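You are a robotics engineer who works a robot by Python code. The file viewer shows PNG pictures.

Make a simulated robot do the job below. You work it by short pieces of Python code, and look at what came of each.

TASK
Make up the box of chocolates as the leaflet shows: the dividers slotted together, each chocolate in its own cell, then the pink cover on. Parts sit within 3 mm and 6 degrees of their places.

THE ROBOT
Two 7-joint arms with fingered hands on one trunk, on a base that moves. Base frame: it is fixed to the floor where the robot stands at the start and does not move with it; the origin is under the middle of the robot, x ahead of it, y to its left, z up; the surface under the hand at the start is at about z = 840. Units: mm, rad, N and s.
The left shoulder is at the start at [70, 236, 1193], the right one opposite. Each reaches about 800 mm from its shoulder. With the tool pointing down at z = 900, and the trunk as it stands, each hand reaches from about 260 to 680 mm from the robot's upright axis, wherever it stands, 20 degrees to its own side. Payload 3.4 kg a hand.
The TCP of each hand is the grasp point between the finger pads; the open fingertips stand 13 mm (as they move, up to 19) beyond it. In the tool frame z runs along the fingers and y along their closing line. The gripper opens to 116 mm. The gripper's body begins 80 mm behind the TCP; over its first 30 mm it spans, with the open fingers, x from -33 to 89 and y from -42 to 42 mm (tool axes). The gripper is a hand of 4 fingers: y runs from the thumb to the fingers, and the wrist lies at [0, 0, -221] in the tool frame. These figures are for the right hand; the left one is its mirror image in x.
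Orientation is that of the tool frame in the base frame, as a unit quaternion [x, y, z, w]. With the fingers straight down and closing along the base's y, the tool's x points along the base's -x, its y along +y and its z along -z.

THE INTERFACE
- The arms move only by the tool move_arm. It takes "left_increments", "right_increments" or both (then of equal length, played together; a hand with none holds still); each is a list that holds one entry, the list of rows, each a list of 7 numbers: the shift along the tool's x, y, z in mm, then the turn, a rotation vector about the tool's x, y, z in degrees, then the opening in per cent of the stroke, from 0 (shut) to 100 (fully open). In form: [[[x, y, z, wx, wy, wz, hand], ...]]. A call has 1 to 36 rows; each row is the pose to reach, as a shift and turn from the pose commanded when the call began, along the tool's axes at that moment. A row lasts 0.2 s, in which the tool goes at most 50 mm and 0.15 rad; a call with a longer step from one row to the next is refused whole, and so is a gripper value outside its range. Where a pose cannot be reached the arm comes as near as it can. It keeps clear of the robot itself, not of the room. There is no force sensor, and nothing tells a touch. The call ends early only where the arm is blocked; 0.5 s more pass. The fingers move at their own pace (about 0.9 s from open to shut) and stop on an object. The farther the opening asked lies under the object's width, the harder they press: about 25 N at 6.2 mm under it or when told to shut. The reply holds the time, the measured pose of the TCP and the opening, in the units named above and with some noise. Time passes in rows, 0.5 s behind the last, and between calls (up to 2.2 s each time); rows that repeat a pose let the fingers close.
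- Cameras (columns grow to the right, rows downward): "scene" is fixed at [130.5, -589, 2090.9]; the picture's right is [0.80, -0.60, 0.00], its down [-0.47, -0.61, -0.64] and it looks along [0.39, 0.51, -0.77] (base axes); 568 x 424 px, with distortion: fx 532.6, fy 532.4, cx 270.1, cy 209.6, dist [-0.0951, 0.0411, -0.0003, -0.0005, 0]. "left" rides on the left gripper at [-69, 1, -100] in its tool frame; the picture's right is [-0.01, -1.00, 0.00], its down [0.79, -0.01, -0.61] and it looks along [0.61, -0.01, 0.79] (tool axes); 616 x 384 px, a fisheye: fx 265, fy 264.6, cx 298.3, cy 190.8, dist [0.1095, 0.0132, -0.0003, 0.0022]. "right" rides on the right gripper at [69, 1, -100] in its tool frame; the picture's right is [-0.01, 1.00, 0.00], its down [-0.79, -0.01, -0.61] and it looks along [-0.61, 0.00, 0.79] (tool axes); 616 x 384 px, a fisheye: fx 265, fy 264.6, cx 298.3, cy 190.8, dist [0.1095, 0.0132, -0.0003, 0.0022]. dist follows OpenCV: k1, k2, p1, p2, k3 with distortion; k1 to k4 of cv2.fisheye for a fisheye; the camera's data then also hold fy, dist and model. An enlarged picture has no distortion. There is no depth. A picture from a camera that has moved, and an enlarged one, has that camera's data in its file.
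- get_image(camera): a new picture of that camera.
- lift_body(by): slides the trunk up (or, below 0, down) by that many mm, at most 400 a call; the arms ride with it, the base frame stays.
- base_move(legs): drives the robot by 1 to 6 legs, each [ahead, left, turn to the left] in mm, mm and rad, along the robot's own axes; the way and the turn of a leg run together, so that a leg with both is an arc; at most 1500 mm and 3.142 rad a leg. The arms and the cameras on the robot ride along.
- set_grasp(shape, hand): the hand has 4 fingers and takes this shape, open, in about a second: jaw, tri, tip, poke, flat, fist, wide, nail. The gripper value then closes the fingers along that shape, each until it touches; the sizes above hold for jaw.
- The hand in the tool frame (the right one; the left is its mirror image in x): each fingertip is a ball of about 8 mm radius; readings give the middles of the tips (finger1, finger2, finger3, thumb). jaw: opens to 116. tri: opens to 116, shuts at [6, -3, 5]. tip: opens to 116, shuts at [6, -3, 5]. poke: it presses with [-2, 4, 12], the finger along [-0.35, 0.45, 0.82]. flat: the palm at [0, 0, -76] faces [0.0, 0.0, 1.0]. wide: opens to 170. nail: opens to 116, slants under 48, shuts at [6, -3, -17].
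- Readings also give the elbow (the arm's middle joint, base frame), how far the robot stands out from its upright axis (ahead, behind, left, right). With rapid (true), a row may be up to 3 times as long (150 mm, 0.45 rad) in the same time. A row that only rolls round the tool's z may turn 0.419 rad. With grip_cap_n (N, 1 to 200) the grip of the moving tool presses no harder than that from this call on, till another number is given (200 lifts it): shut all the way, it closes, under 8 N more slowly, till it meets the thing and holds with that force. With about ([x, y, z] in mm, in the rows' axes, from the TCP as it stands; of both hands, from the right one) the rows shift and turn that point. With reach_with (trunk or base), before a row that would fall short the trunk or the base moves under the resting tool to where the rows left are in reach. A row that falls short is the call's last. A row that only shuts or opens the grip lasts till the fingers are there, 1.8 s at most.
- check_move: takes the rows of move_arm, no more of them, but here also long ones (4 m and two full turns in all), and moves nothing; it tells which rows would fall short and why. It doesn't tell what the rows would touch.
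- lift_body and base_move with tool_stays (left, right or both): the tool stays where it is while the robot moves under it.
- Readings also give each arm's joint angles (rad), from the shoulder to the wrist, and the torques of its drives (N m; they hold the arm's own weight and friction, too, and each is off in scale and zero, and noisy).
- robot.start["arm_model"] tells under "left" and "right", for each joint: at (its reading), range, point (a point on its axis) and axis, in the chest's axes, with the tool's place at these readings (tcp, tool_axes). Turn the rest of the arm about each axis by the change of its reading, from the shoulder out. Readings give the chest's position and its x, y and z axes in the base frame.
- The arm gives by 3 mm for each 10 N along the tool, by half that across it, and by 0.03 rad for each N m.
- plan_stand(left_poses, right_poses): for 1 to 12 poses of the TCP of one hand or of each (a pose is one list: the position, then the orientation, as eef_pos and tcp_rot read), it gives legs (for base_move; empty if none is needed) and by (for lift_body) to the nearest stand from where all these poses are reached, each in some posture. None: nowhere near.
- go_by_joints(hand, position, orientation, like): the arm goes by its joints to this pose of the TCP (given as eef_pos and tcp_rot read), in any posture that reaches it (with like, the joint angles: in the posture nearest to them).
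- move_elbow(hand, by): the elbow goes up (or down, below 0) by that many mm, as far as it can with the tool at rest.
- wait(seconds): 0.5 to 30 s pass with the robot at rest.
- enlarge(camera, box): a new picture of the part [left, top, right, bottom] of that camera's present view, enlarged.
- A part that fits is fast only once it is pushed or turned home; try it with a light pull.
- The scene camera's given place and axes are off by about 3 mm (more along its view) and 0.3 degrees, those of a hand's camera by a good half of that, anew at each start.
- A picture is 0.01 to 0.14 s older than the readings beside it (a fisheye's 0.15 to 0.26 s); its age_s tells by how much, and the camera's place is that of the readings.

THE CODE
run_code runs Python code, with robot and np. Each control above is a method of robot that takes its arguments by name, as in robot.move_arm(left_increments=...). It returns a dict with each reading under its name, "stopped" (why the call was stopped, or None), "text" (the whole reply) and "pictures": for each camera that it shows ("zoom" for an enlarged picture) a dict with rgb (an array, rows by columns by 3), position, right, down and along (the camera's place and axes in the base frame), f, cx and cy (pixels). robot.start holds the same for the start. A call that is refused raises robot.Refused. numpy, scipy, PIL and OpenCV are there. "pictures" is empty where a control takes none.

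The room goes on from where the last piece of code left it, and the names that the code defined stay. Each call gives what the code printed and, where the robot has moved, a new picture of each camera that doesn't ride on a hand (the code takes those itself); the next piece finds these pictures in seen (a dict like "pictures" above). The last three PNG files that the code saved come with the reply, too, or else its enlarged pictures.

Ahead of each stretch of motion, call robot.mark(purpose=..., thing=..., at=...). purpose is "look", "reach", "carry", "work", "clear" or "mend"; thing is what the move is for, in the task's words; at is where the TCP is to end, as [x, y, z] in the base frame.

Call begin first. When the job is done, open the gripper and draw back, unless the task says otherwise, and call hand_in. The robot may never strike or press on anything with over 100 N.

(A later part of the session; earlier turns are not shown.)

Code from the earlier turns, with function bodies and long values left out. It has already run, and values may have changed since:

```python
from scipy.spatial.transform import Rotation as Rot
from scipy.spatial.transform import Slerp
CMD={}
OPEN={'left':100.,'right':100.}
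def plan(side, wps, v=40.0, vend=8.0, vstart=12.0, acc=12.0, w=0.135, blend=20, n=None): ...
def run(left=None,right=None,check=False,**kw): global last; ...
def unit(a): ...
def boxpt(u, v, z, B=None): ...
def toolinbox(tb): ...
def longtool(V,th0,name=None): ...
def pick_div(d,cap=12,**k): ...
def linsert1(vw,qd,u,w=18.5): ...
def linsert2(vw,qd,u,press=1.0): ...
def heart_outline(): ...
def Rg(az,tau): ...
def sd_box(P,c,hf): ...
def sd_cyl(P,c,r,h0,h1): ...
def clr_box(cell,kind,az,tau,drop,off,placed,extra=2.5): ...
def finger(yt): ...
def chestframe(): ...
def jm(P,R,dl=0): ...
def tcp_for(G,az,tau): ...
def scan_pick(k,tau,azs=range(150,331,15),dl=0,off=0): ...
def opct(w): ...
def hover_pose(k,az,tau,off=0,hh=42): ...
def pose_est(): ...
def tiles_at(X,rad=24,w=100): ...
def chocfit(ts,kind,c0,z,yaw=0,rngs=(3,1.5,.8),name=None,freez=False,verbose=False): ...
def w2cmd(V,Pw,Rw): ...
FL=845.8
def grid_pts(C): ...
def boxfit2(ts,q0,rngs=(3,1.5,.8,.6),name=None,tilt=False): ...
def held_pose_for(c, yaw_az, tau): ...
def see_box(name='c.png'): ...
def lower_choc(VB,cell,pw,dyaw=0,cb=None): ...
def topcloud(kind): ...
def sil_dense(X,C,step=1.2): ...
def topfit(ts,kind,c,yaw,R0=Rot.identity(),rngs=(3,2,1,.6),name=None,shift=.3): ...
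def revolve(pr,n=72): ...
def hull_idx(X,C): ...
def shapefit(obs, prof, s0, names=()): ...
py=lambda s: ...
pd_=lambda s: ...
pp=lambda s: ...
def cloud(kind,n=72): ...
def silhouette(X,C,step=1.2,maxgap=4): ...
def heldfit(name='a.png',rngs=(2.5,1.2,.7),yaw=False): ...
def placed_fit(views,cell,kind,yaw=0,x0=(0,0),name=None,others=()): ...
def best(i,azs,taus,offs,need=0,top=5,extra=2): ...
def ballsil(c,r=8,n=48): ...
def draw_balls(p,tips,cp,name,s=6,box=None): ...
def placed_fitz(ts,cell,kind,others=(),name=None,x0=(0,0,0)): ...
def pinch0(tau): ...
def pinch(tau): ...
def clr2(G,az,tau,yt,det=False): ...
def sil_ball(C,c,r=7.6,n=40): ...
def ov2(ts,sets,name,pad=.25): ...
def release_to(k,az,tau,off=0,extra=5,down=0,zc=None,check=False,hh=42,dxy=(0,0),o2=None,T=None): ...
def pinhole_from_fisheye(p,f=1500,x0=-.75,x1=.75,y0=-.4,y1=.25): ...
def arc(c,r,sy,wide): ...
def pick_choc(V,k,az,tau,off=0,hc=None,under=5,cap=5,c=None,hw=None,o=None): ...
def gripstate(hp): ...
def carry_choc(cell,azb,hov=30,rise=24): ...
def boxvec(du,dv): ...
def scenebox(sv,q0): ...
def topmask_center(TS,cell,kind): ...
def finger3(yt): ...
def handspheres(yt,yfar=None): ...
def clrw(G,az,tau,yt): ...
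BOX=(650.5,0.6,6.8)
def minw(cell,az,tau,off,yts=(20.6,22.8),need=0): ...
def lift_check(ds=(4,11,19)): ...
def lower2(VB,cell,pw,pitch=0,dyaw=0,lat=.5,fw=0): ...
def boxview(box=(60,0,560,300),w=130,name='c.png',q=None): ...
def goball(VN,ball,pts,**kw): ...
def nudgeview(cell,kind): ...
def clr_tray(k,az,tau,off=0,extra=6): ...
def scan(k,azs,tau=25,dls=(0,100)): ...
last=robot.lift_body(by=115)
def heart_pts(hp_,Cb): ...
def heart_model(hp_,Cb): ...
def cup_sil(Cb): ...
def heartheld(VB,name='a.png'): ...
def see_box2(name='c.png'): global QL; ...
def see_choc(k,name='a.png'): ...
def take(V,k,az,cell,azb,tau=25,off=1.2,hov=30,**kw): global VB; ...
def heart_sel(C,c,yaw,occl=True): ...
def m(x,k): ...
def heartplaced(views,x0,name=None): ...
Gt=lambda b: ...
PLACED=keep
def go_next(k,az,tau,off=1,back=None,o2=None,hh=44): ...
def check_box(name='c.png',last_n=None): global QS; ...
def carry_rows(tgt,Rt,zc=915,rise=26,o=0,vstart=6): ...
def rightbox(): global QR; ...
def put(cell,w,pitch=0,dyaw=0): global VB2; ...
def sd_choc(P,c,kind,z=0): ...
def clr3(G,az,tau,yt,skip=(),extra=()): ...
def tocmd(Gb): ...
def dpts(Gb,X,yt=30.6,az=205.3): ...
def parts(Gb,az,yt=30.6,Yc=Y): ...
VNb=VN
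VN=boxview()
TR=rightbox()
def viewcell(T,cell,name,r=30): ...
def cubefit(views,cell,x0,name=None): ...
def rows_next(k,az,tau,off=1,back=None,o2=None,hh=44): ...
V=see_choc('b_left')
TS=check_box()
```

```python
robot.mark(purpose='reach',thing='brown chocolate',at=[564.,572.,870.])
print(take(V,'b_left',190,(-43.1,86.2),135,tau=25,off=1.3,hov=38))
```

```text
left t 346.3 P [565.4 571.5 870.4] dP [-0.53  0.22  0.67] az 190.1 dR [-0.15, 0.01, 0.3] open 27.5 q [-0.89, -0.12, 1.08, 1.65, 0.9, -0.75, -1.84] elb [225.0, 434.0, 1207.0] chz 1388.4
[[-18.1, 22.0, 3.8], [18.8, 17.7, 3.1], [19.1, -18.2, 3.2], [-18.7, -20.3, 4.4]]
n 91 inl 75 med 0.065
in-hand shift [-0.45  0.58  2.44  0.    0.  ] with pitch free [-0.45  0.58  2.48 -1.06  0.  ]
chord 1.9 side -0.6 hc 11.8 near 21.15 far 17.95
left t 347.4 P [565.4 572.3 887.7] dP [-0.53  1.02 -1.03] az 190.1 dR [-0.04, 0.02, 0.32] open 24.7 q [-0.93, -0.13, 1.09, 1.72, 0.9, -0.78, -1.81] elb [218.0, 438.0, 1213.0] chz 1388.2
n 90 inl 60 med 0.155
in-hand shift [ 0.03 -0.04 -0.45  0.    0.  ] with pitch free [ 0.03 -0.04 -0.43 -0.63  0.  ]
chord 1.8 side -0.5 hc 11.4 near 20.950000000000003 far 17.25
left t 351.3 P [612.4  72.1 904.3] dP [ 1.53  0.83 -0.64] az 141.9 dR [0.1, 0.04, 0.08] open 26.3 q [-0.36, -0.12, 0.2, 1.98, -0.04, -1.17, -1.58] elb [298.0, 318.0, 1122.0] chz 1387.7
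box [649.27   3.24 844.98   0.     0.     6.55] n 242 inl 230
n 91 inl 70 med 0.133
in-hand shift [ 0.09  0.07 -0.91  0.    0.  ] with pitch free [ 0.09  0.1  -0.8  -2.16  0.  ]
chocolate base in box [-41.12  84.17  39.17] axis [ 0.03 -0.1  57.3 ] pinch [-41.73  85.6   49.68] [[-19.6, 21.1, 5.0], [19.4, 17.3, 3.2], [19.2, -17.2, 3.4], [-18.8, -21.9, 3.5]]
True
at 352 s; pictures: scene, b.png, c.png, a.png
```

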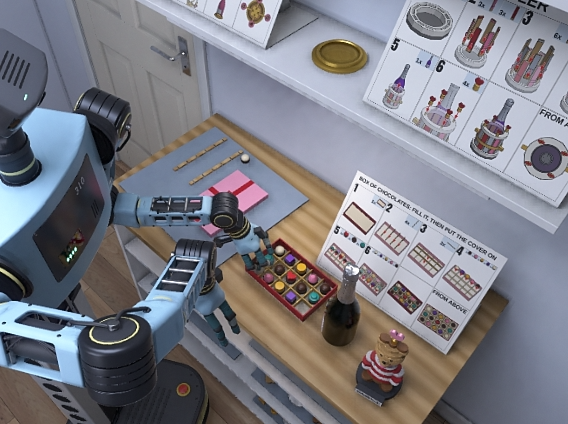

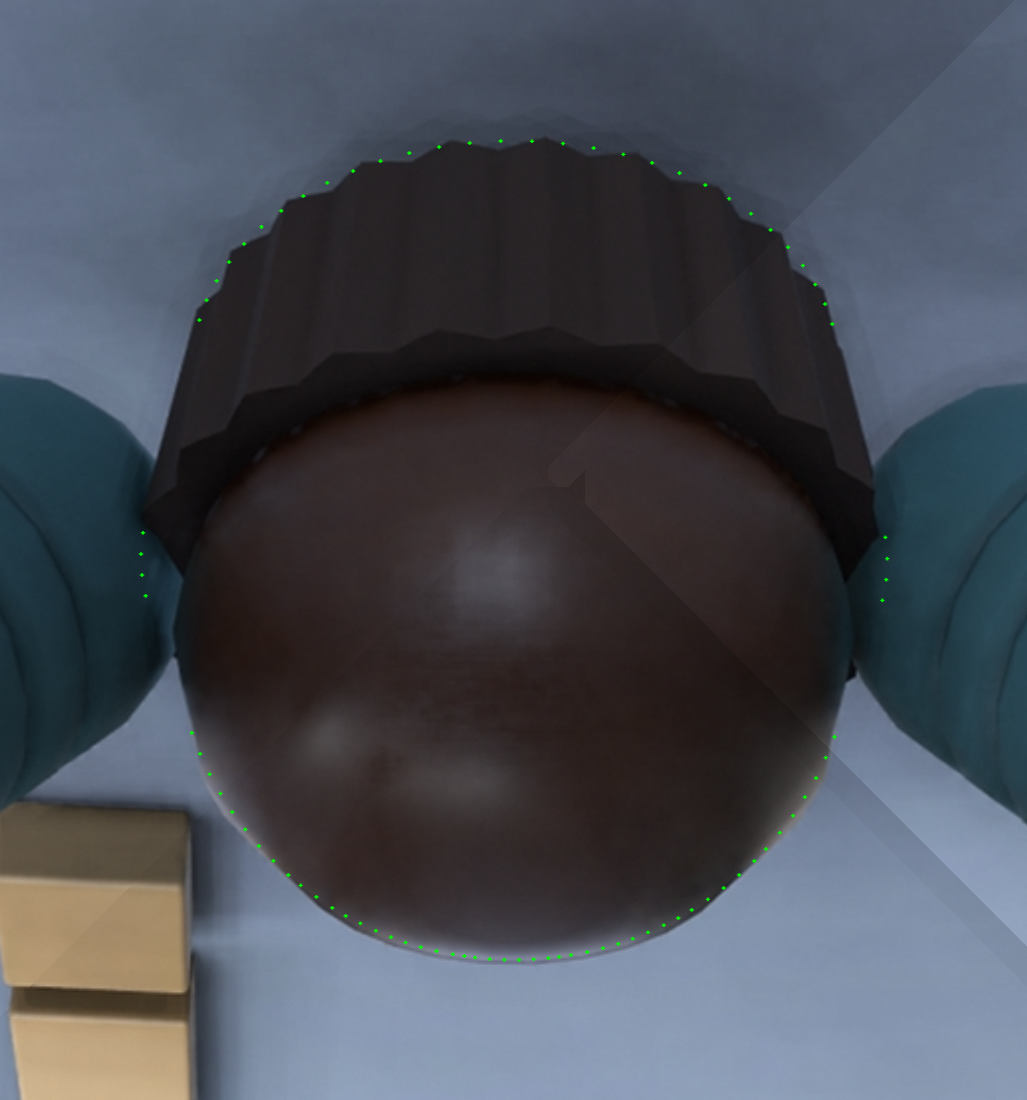

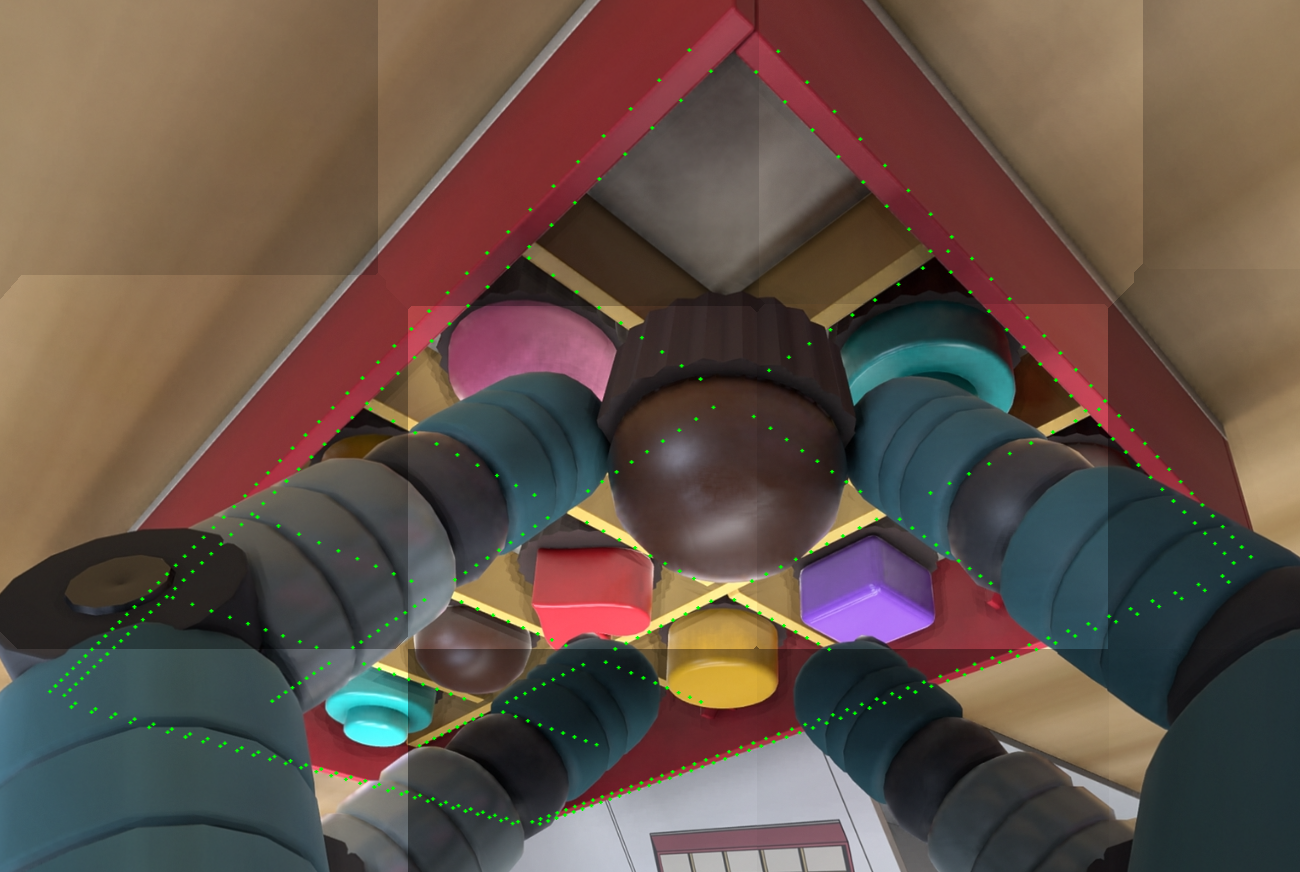

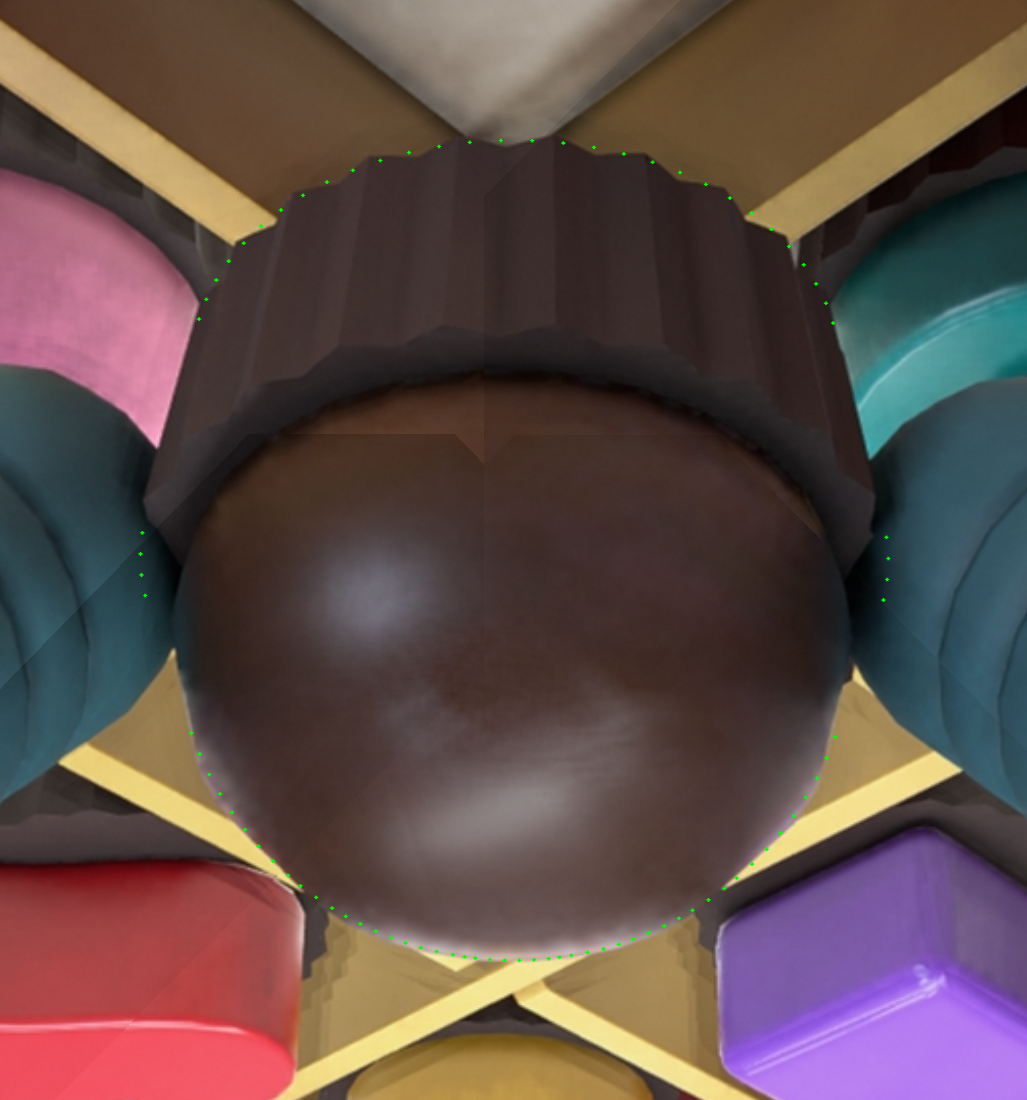

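```python
print(put((-43.1,86.2),38.6))
```

```text
tool z in box [ 0.3  -0.3  -0.91] -> [ 0.3  -0.3  -0.91]
left t 352.7 P [609.8  72.5 893.8] dP [ 1.3  -0.32 -0.06] az 141.9 dR [0.1, 0.04, 0.08] open 26.3 q [-0.36, -0.13, 0.2, 1.95, -0.04, -1.13, -1.59] elb [292.0, 315.0, 1123.0] chz 1388.5
box [647.64   3.51 845.51   0.     0.     6.36] n 218 inl 212
pinch [-44.43  87.78  38.56]
expected landing error [-0.51  0.34] pinch w 38.55759390505207 clearance open (np.float64(-0.3), np.float64(15.2))
(array([-0.51,  0.34]), np.float64(38.55759390505207))
at 353 s; pictures: scene, c.png
```

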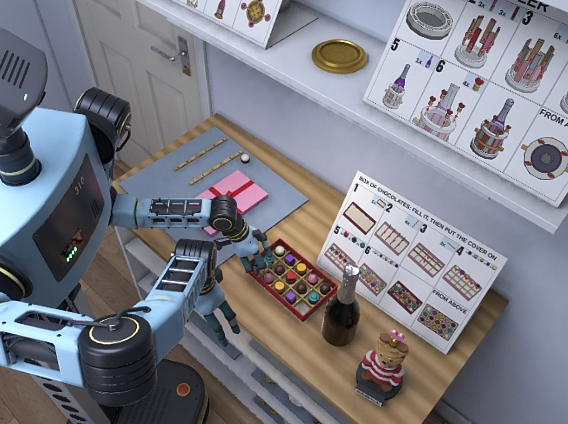

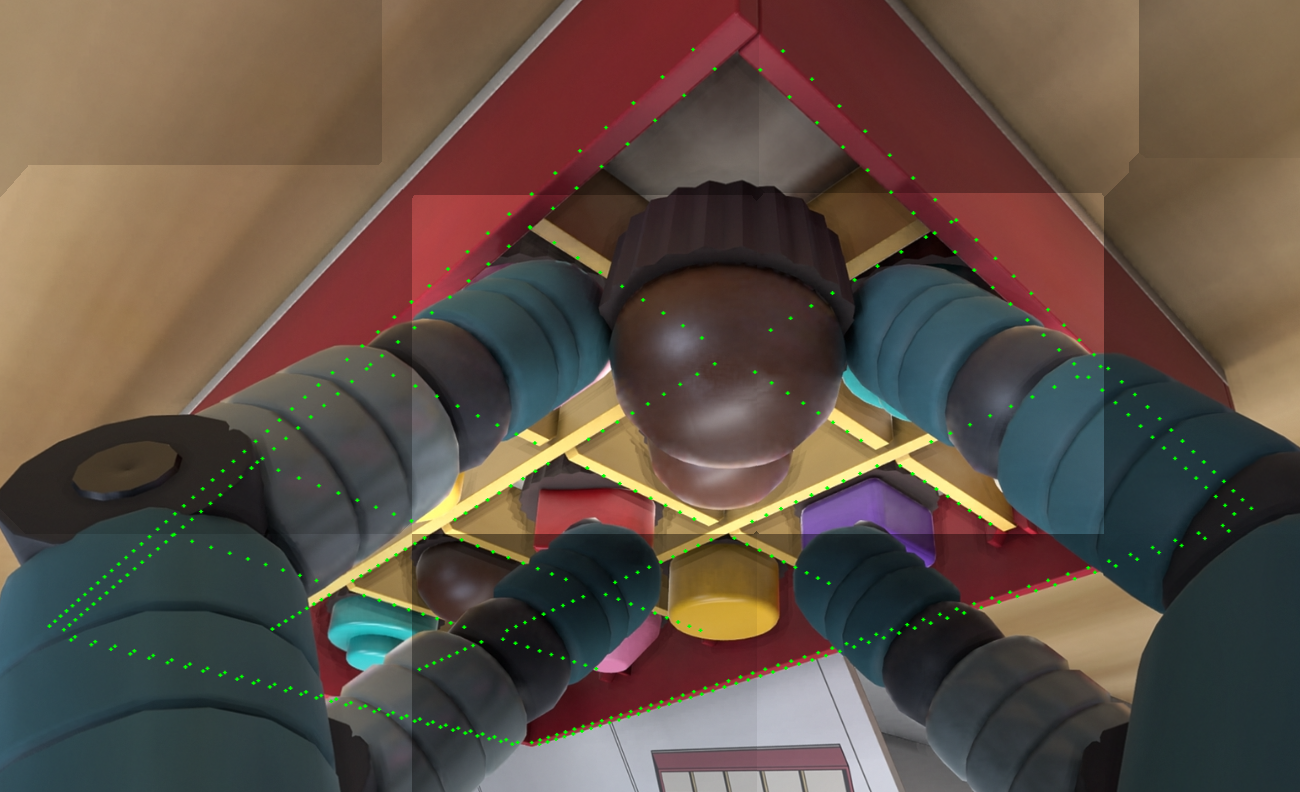

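```python
import io,contextlib
b=io.StringIO()
with contextlib.redirect_stdout(b): release_to('w2',252,25,off=1.2,extra=4.3,check=True,hh=44)
print(b.getvalue())
if 'every row is in reach' in b.getvalue():
    release_to('w2',252,25,off=1.2,extra=4.3,hh=44,o2=opct(38)); PLACED.append(((-43.1,86.2),'dome',0)); V=see_choc('w2'); print(V['ok']); TS=check_box(last_n=3)
```

```text
every row is in reach
left fingertips at the last pose, as now bent (base frame): [[840.0, 444.0, 890.0], [846.0, 477.0, 908.0], [813.0, 488.0, 908.0], [799.0, 456.0, 891.0]]

left t 358.2 P [823.2 465.1 900.8] dP [-1.1   1.15 -2.17] az 252.3 dR [-0.06, -0.05, 0.25] open 37.3 q [0.2, 0.39, 1.05, 1.07, -0.38, -1.3, -0.45] elb [498.0, 313.0, 1152.0] chz 1387.5
w2 fit [818.4  447.41 849.8    0.09] free z [818.48 447.66 849.49   0.09] 82 82 expected [819.03 447.65   0.09]
True
scene box [647.39  -0.14 841.75  -0.09   0.17   6.8 ] 366 400
yellow [-43.   0.] off [ 0.16 -0.39] |0.4|  50 50
pink [-43.  43.] off [ 0.52 -0.36] |0.6|  44 46
dome [-43.  86.] off [1.19 2.25] |2.5|  56 63
at 359 s; pictures: scene, a.png, c.png
```

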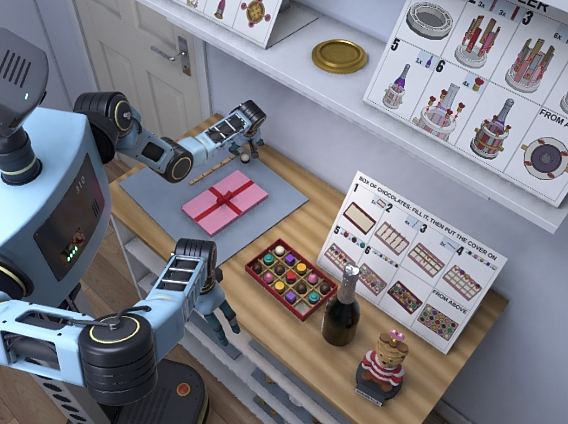

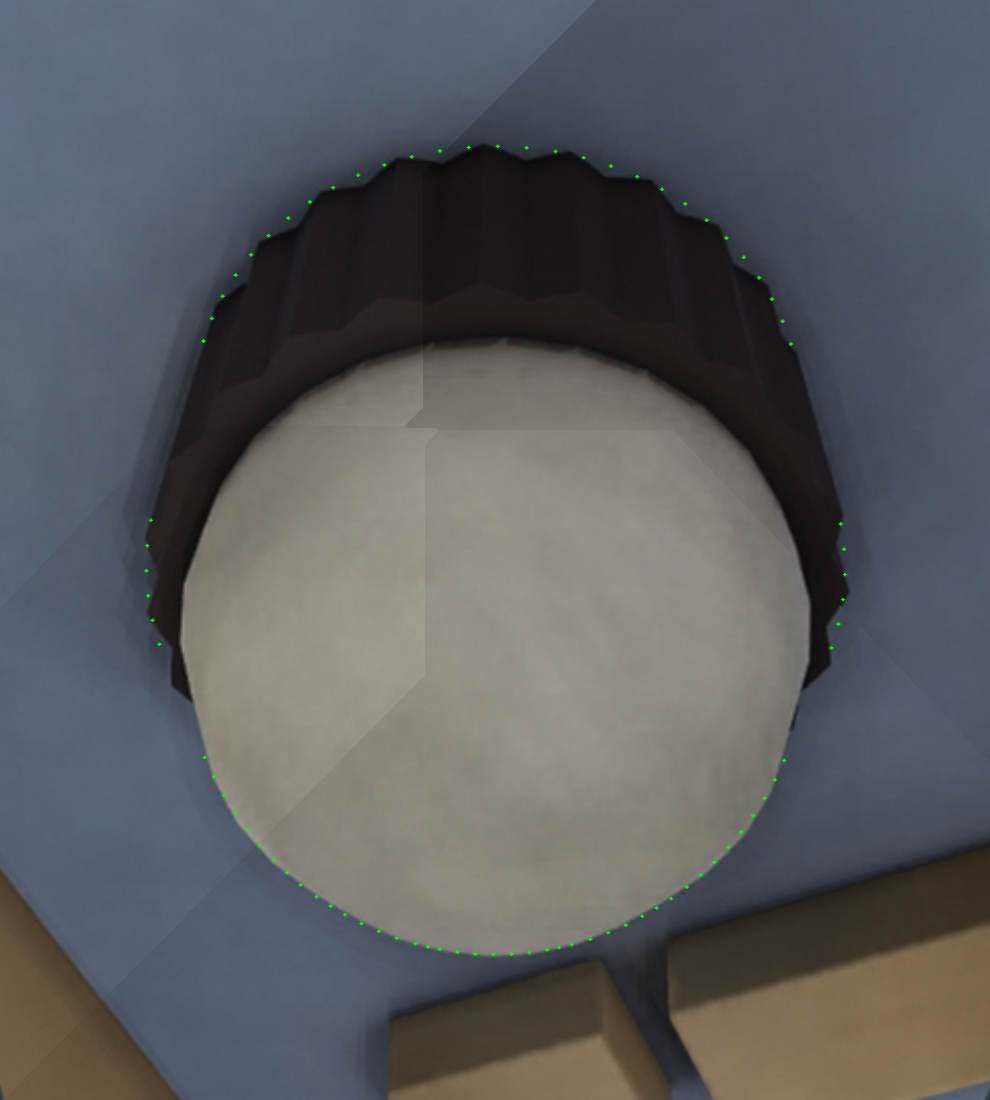

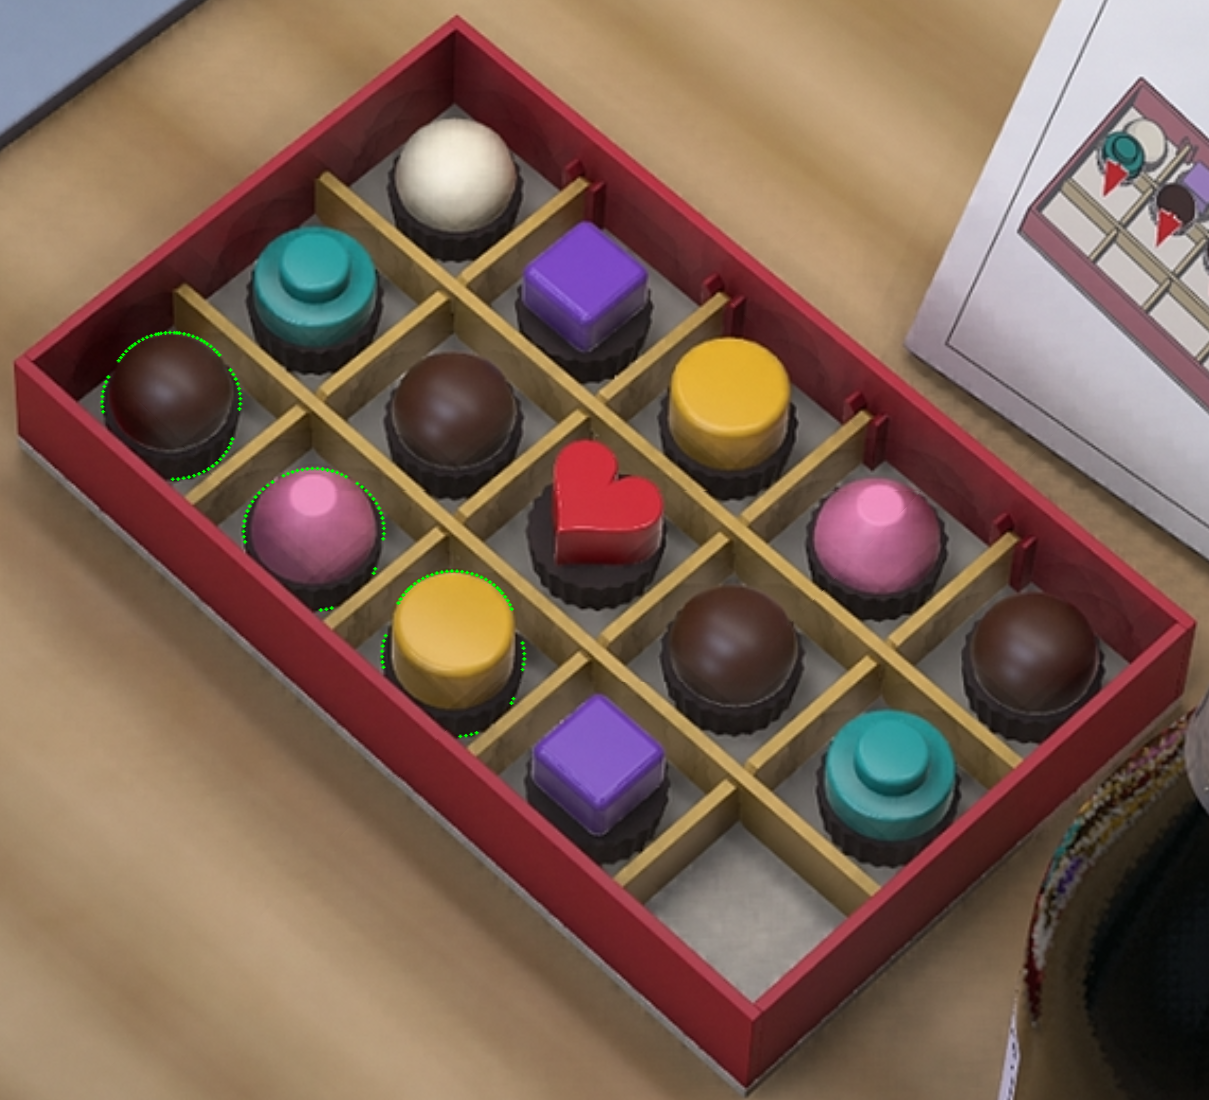

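```python
def bottle_clr(cell,az,w,yt=24,tau=25):
    H=handspheres(yt); body=np.array([[x,y,z,12] for x in(-77,-50,-21,21) for y in(-30,0,30) for z in(-92,-110,-150,-200)]); H=np.r_[H,body]
    P=Rg(az+BOX[2],tau).apply(H[:,:3]-pinch0(tau))+boxpt(*cell,FL+w); return round(float((np.hypot(P[:,0]-648,P[:,1]+196)-42-H[:,3]).min()),1)
for az in (125,130,135,140,150,225): print(az,bottle_clr((-43.1,-86.2),az,39),minw((-43.1,-86.2),az,25,1.5,yts=(20.8,22.5,24.2)))
TR=rightbox()
for cell,kind in [((-43.1,86.2),'dome'),((-43.1,43.1),'pink'),((-43.1,0),'yellow'),((0,86.2),'teal'),((43.1,86.2),'dome')]:
    print('right',kind,topmask_center(TR,cell,kind)[:3])
```

```text
125 17.6 40.5
130 17.0 40.5
135 16.9 39.0
140 16.1 39.5
150 11.0 40.5
225 5.2 37.5
n 375 inl 364 med 0.038
right box [651.32   2.56 842.37  -0.02   0.04   6.79] 362 430
right dome (array([1.01, 2.1 , 0.  ]), 46, 47)
right pink (array([ 0.15, -0.34,  0.  ]), 38, 38)
right yellow (array([-0.  , -0.32,  0.  ]), 35, 41)
right teal (array([-0.55,  0.2 ,  0.  ]), 46, 46)
right dome (array([0.22, 0.17, 0.  ]), 54, 54)
at 359 s; pictures: 2221_zoom.png, 2222_zoom.png
```

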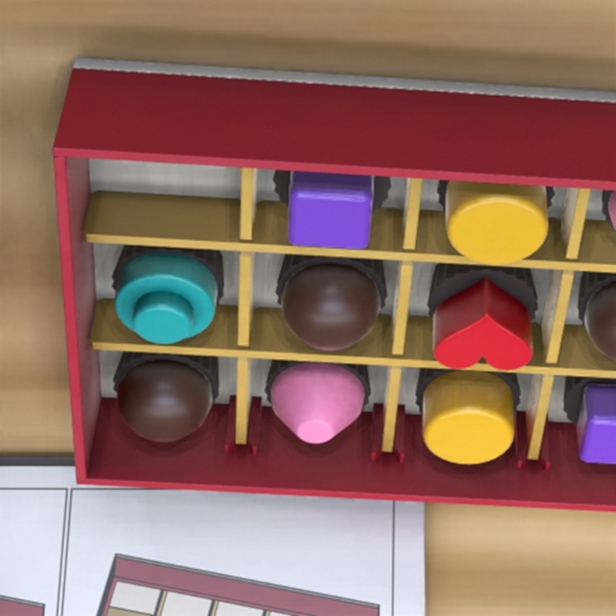

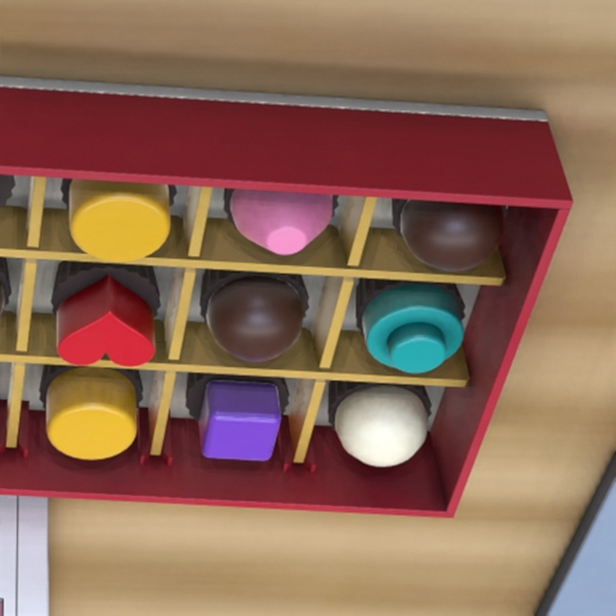

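```python
VIA=(665,170)
robot.mark(purpose='reach',thing='white chocolate',at=[823.,463.,870.])
print(take(V,'w2',252,(-43.1,-86.2),135,tau=25,off=1.1,hov=39)); VIA=None
```

```text
left t 360.8 P [823.8 462.5 870.1] dP [-0.51 -0.05 -0.57] az 251.7 dR [-0.06, -0.01, -0.0] open 26.6 q [0.22, 0.42, 1.03, 0.91, -0.39, -1.18, -0.4] elb [508.0, 314.0, 1156.0] chz 1387.5
[[-19.1, 21.0, 4.3], [19.2, 18.8, 3.1], [19.3, -16.1, 2.6], [-17.8, -19.9, 4.2]]
n 91 inl 84 med 0.066
in-hand shift [0.11 0.64 1.63 0.   0.  ] with pitch free [0.11 0.64 1.62 0.23 0.  ]
chord 1.9 side -0.6 hc 10.8 near 20.45 far 17.450000000000003
left t 362.6 P [824.2 462.5 888.5] dP [-0.11 -0.05 -1.17] az 251.7 dR [-0.06, -0.01, -0.0] open 26.5 q [0.2, 0.4, 1.04, 1.02, -0.38, -1.26, -0.44] elb [497.0, 315.0, 1155.0] chz 1387.5
n 89 inl 81 med 0.067
in-hand shift [ 0.09 -0.07 -0.82  0.    0.  ] with pitch free [ 0.1  -0.05 -0.92  2.33  0.  ]
chord 1.6 side -0.6 hc 10.1 near 20.9 far 16.700000000000003
left t 367.9 P [633.1 -99.8 904.3] dP [ 1.69  0.17 -0.32] az 141.9 dR [-0.08, 0.22, 0.03] open 23.4 q [0.16, -0.08, -0.08, 1.45, -0.2, -1.19, -1.24] elb [388.0, 213.0, 1123.0] chz 1388.1
box [649.9    3.08 845.41   0.     0.     6.64] n 182 inl 163
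n 91 inl 79 med 0.075
in-hand shift [0.35 0.28 0.47 0.   0.  ] with pitch free [0.35 0.28 0.46 0.28 0.  ]
chocolate base in box [-41.17 -89.42  39.13] axis [ 0.23  0.05 57.3 ] pinch [-42.05 -87.3   49.47] [[-19.2, 21.2, 4.7], [20.0, 18.8, 3.5], [19.6, -18.0, 3.9], [-18.4, -20.6, 4.3]]
True
at 368 s; pictures: scene, b.png, c.png, a.png
```

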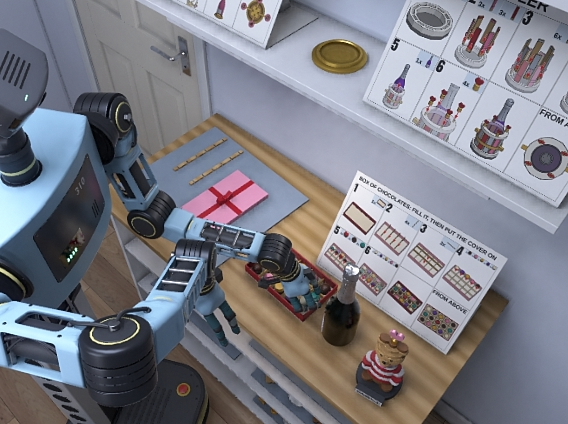

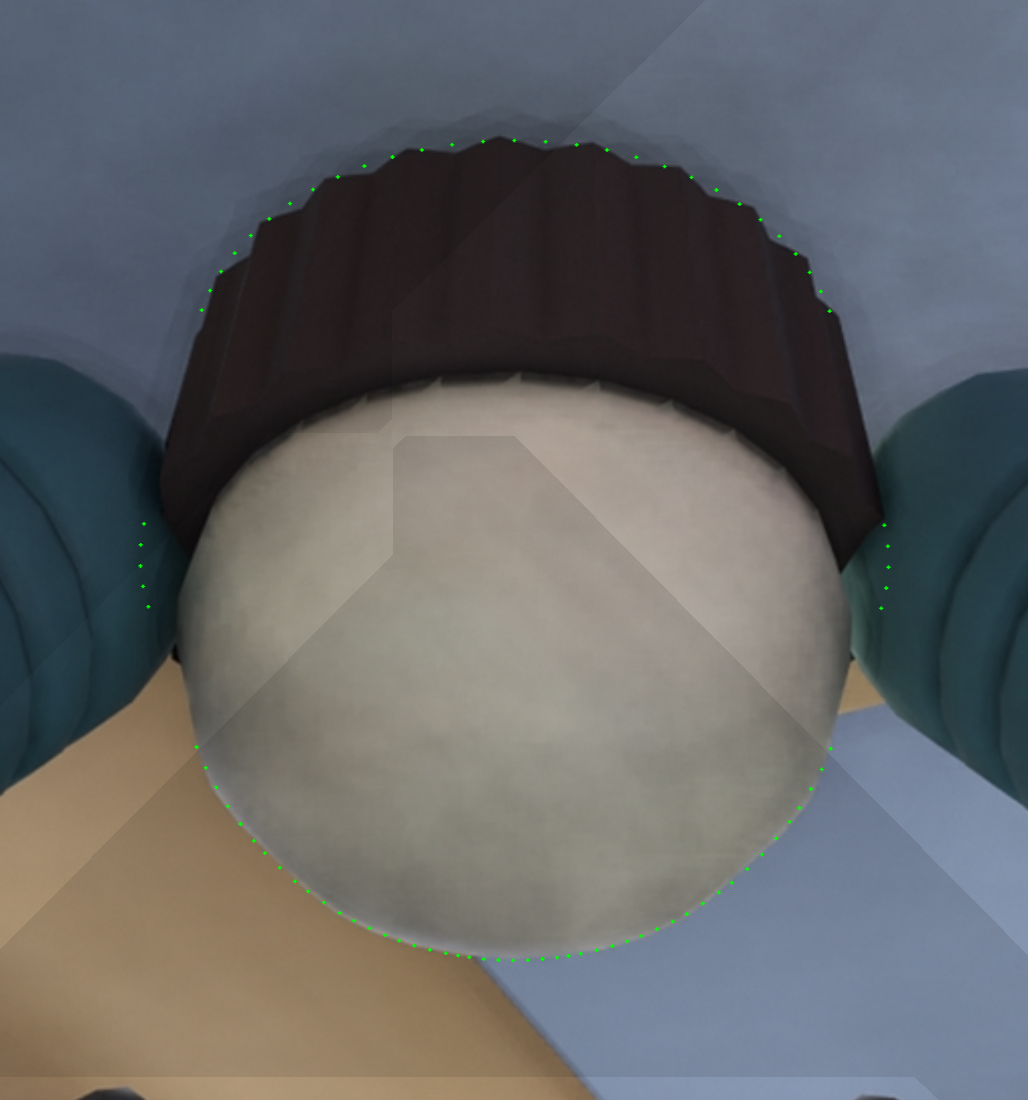

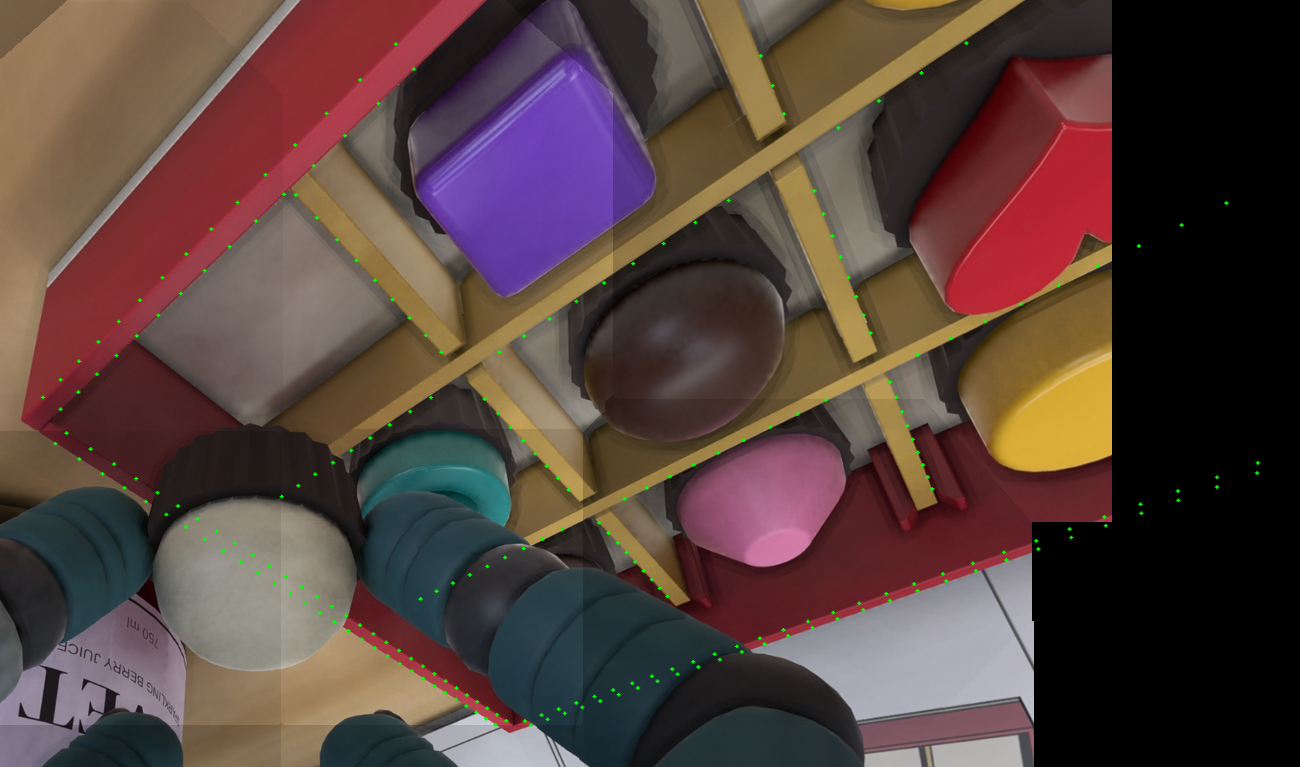

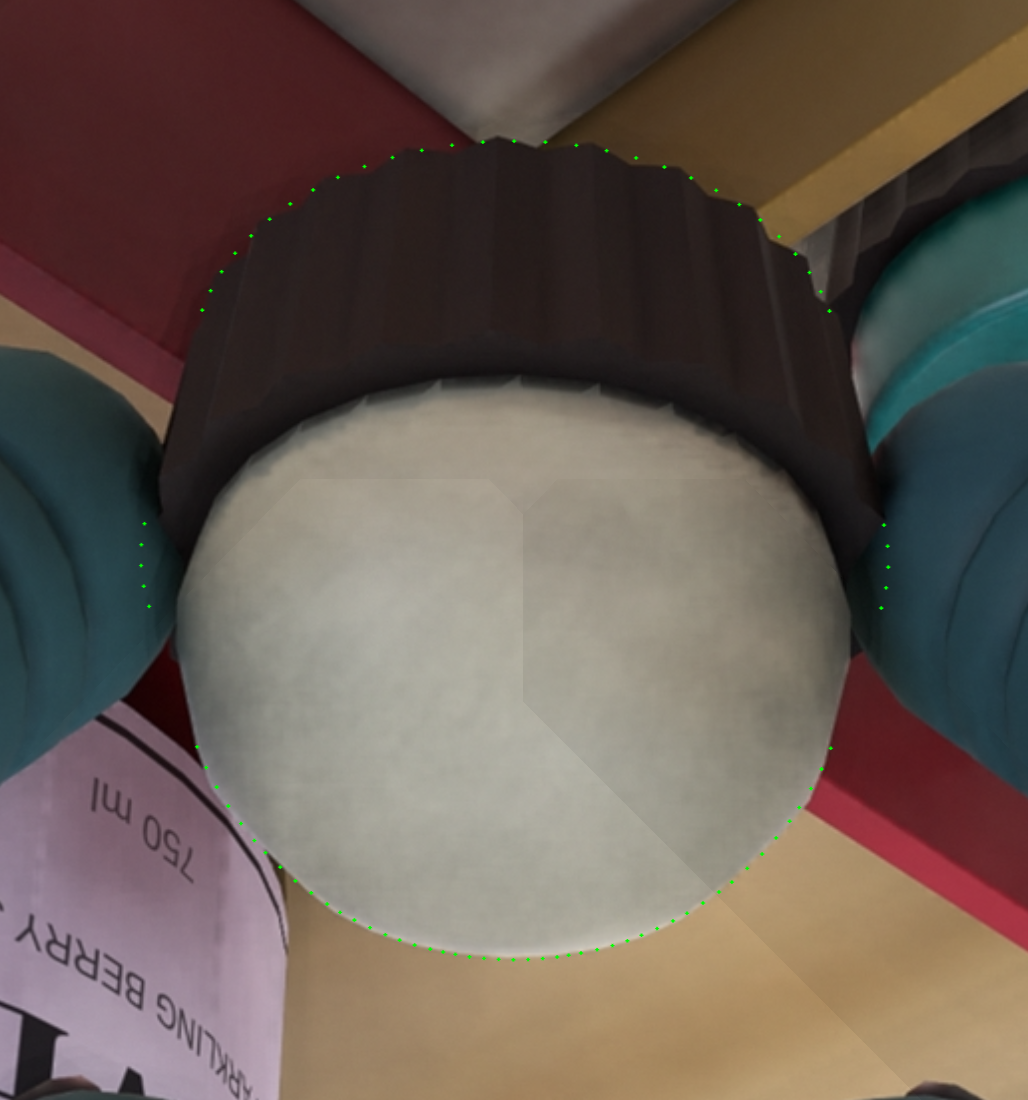

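```python
print(put((-43.1,-86.2),40.0))
```

```text
tool z in box [ 0.3  -0.3  -0.91] -> [ 0.3  -0.3  -0.91]
left t 369.6 P [629.4 -96.8 895.4] dP [0.52 0.53 0.26] az 141.9 dR [-0.08, 0.22, 0.03] open 24.3 q [0.14, -0.07, -0.08, 1.44, -0.2, -1.17, -1.23] elb [386.0, 213.0, 1120.0] chz 1388.1
box [649.16   3.07 845.56   0.     0.     6.68] n 174 inl 173
pinch [-44.29 -83.98  40.11]
expected landing error [0.04 0.4 ] pinch w 40.11344639830144 clearance open (np.float64(1.2), np.float64(14.1))
(array([0.04, 0.4 ]), np.float64(40.11344639830144))
at 370 s; pictures: scene, c.png
```

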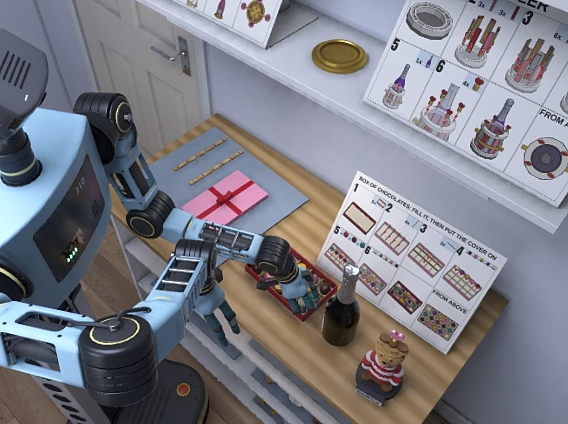

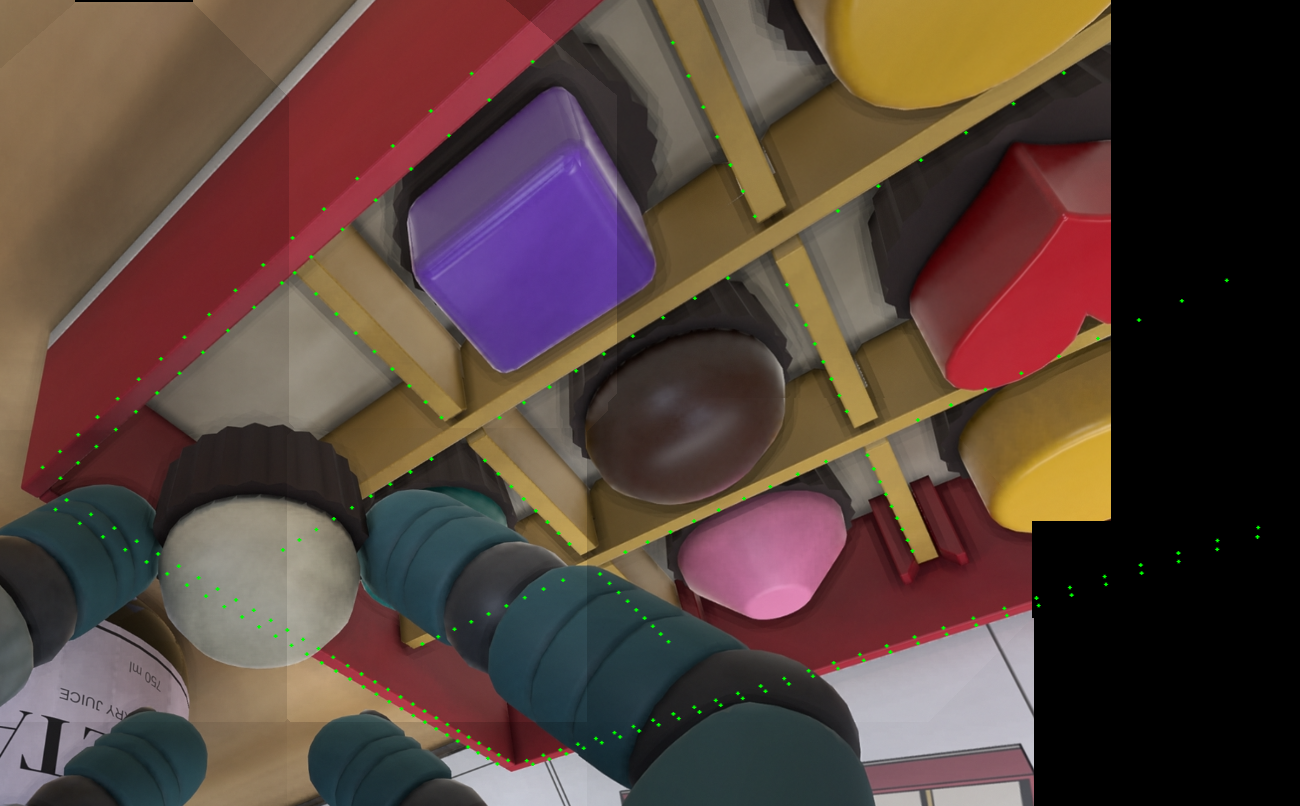

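```python
P,R=CMD['left']; o1=opct(2*14.3+4.3)
robot.mark(purpose='clear',thing='white chocolate',at=(P+[0,0,5]).tolist())
run([(P,R,o1),(P+[0,0,5],R,o1)]); PLACED.append(((-43.1,-86.2),'dome',0))
VN=boxview(); VN['cmd']=CMD['left']; Pt,Rt=toolinbox(VN['TL']); tips=np.array(last['left_fingertips']); print(tips)
G=Pt+Rt.apply(pinch(25)); yv=Rt.apply([0,1,0]); print('G',G)
for cell,kind in [((-43.1,-86.2),'dome'),((0,-43.1),'dome')]:
    print(kind,topmask_center(VN['TL'],cell,kind)[:3])
```

```text
left t 371.6 P [629.9 -97.7 899.9] dP [ 1.02 -0.37 -0.24] az 141.9 dR [-0.08, 0.22, 0.03] open 31.5 q [0.14, -0.07, -0.08, 1.45, -0.2, -1.18, -1.24] elb [386.0, 213.0, 1120.0] chz 1388.1
box [649.74   2.46 845.81   0.     0.     6.54] n 257 inl 227
[[-18.6  24.9   5.2]
 [ 18.7  24.7   5.3]
 [ 19.5 -24.1   4.7]
 [-18.  -24.4   5. ]]
G [-44.1  -84.38  44.47]
dome (array([-1.39,  1.92,  0.  ]), 50, 51)
dome (array([-0.01,  1.87,  0.  ]), 57, 57)
at 372 s; pictures: scene, c.png
```

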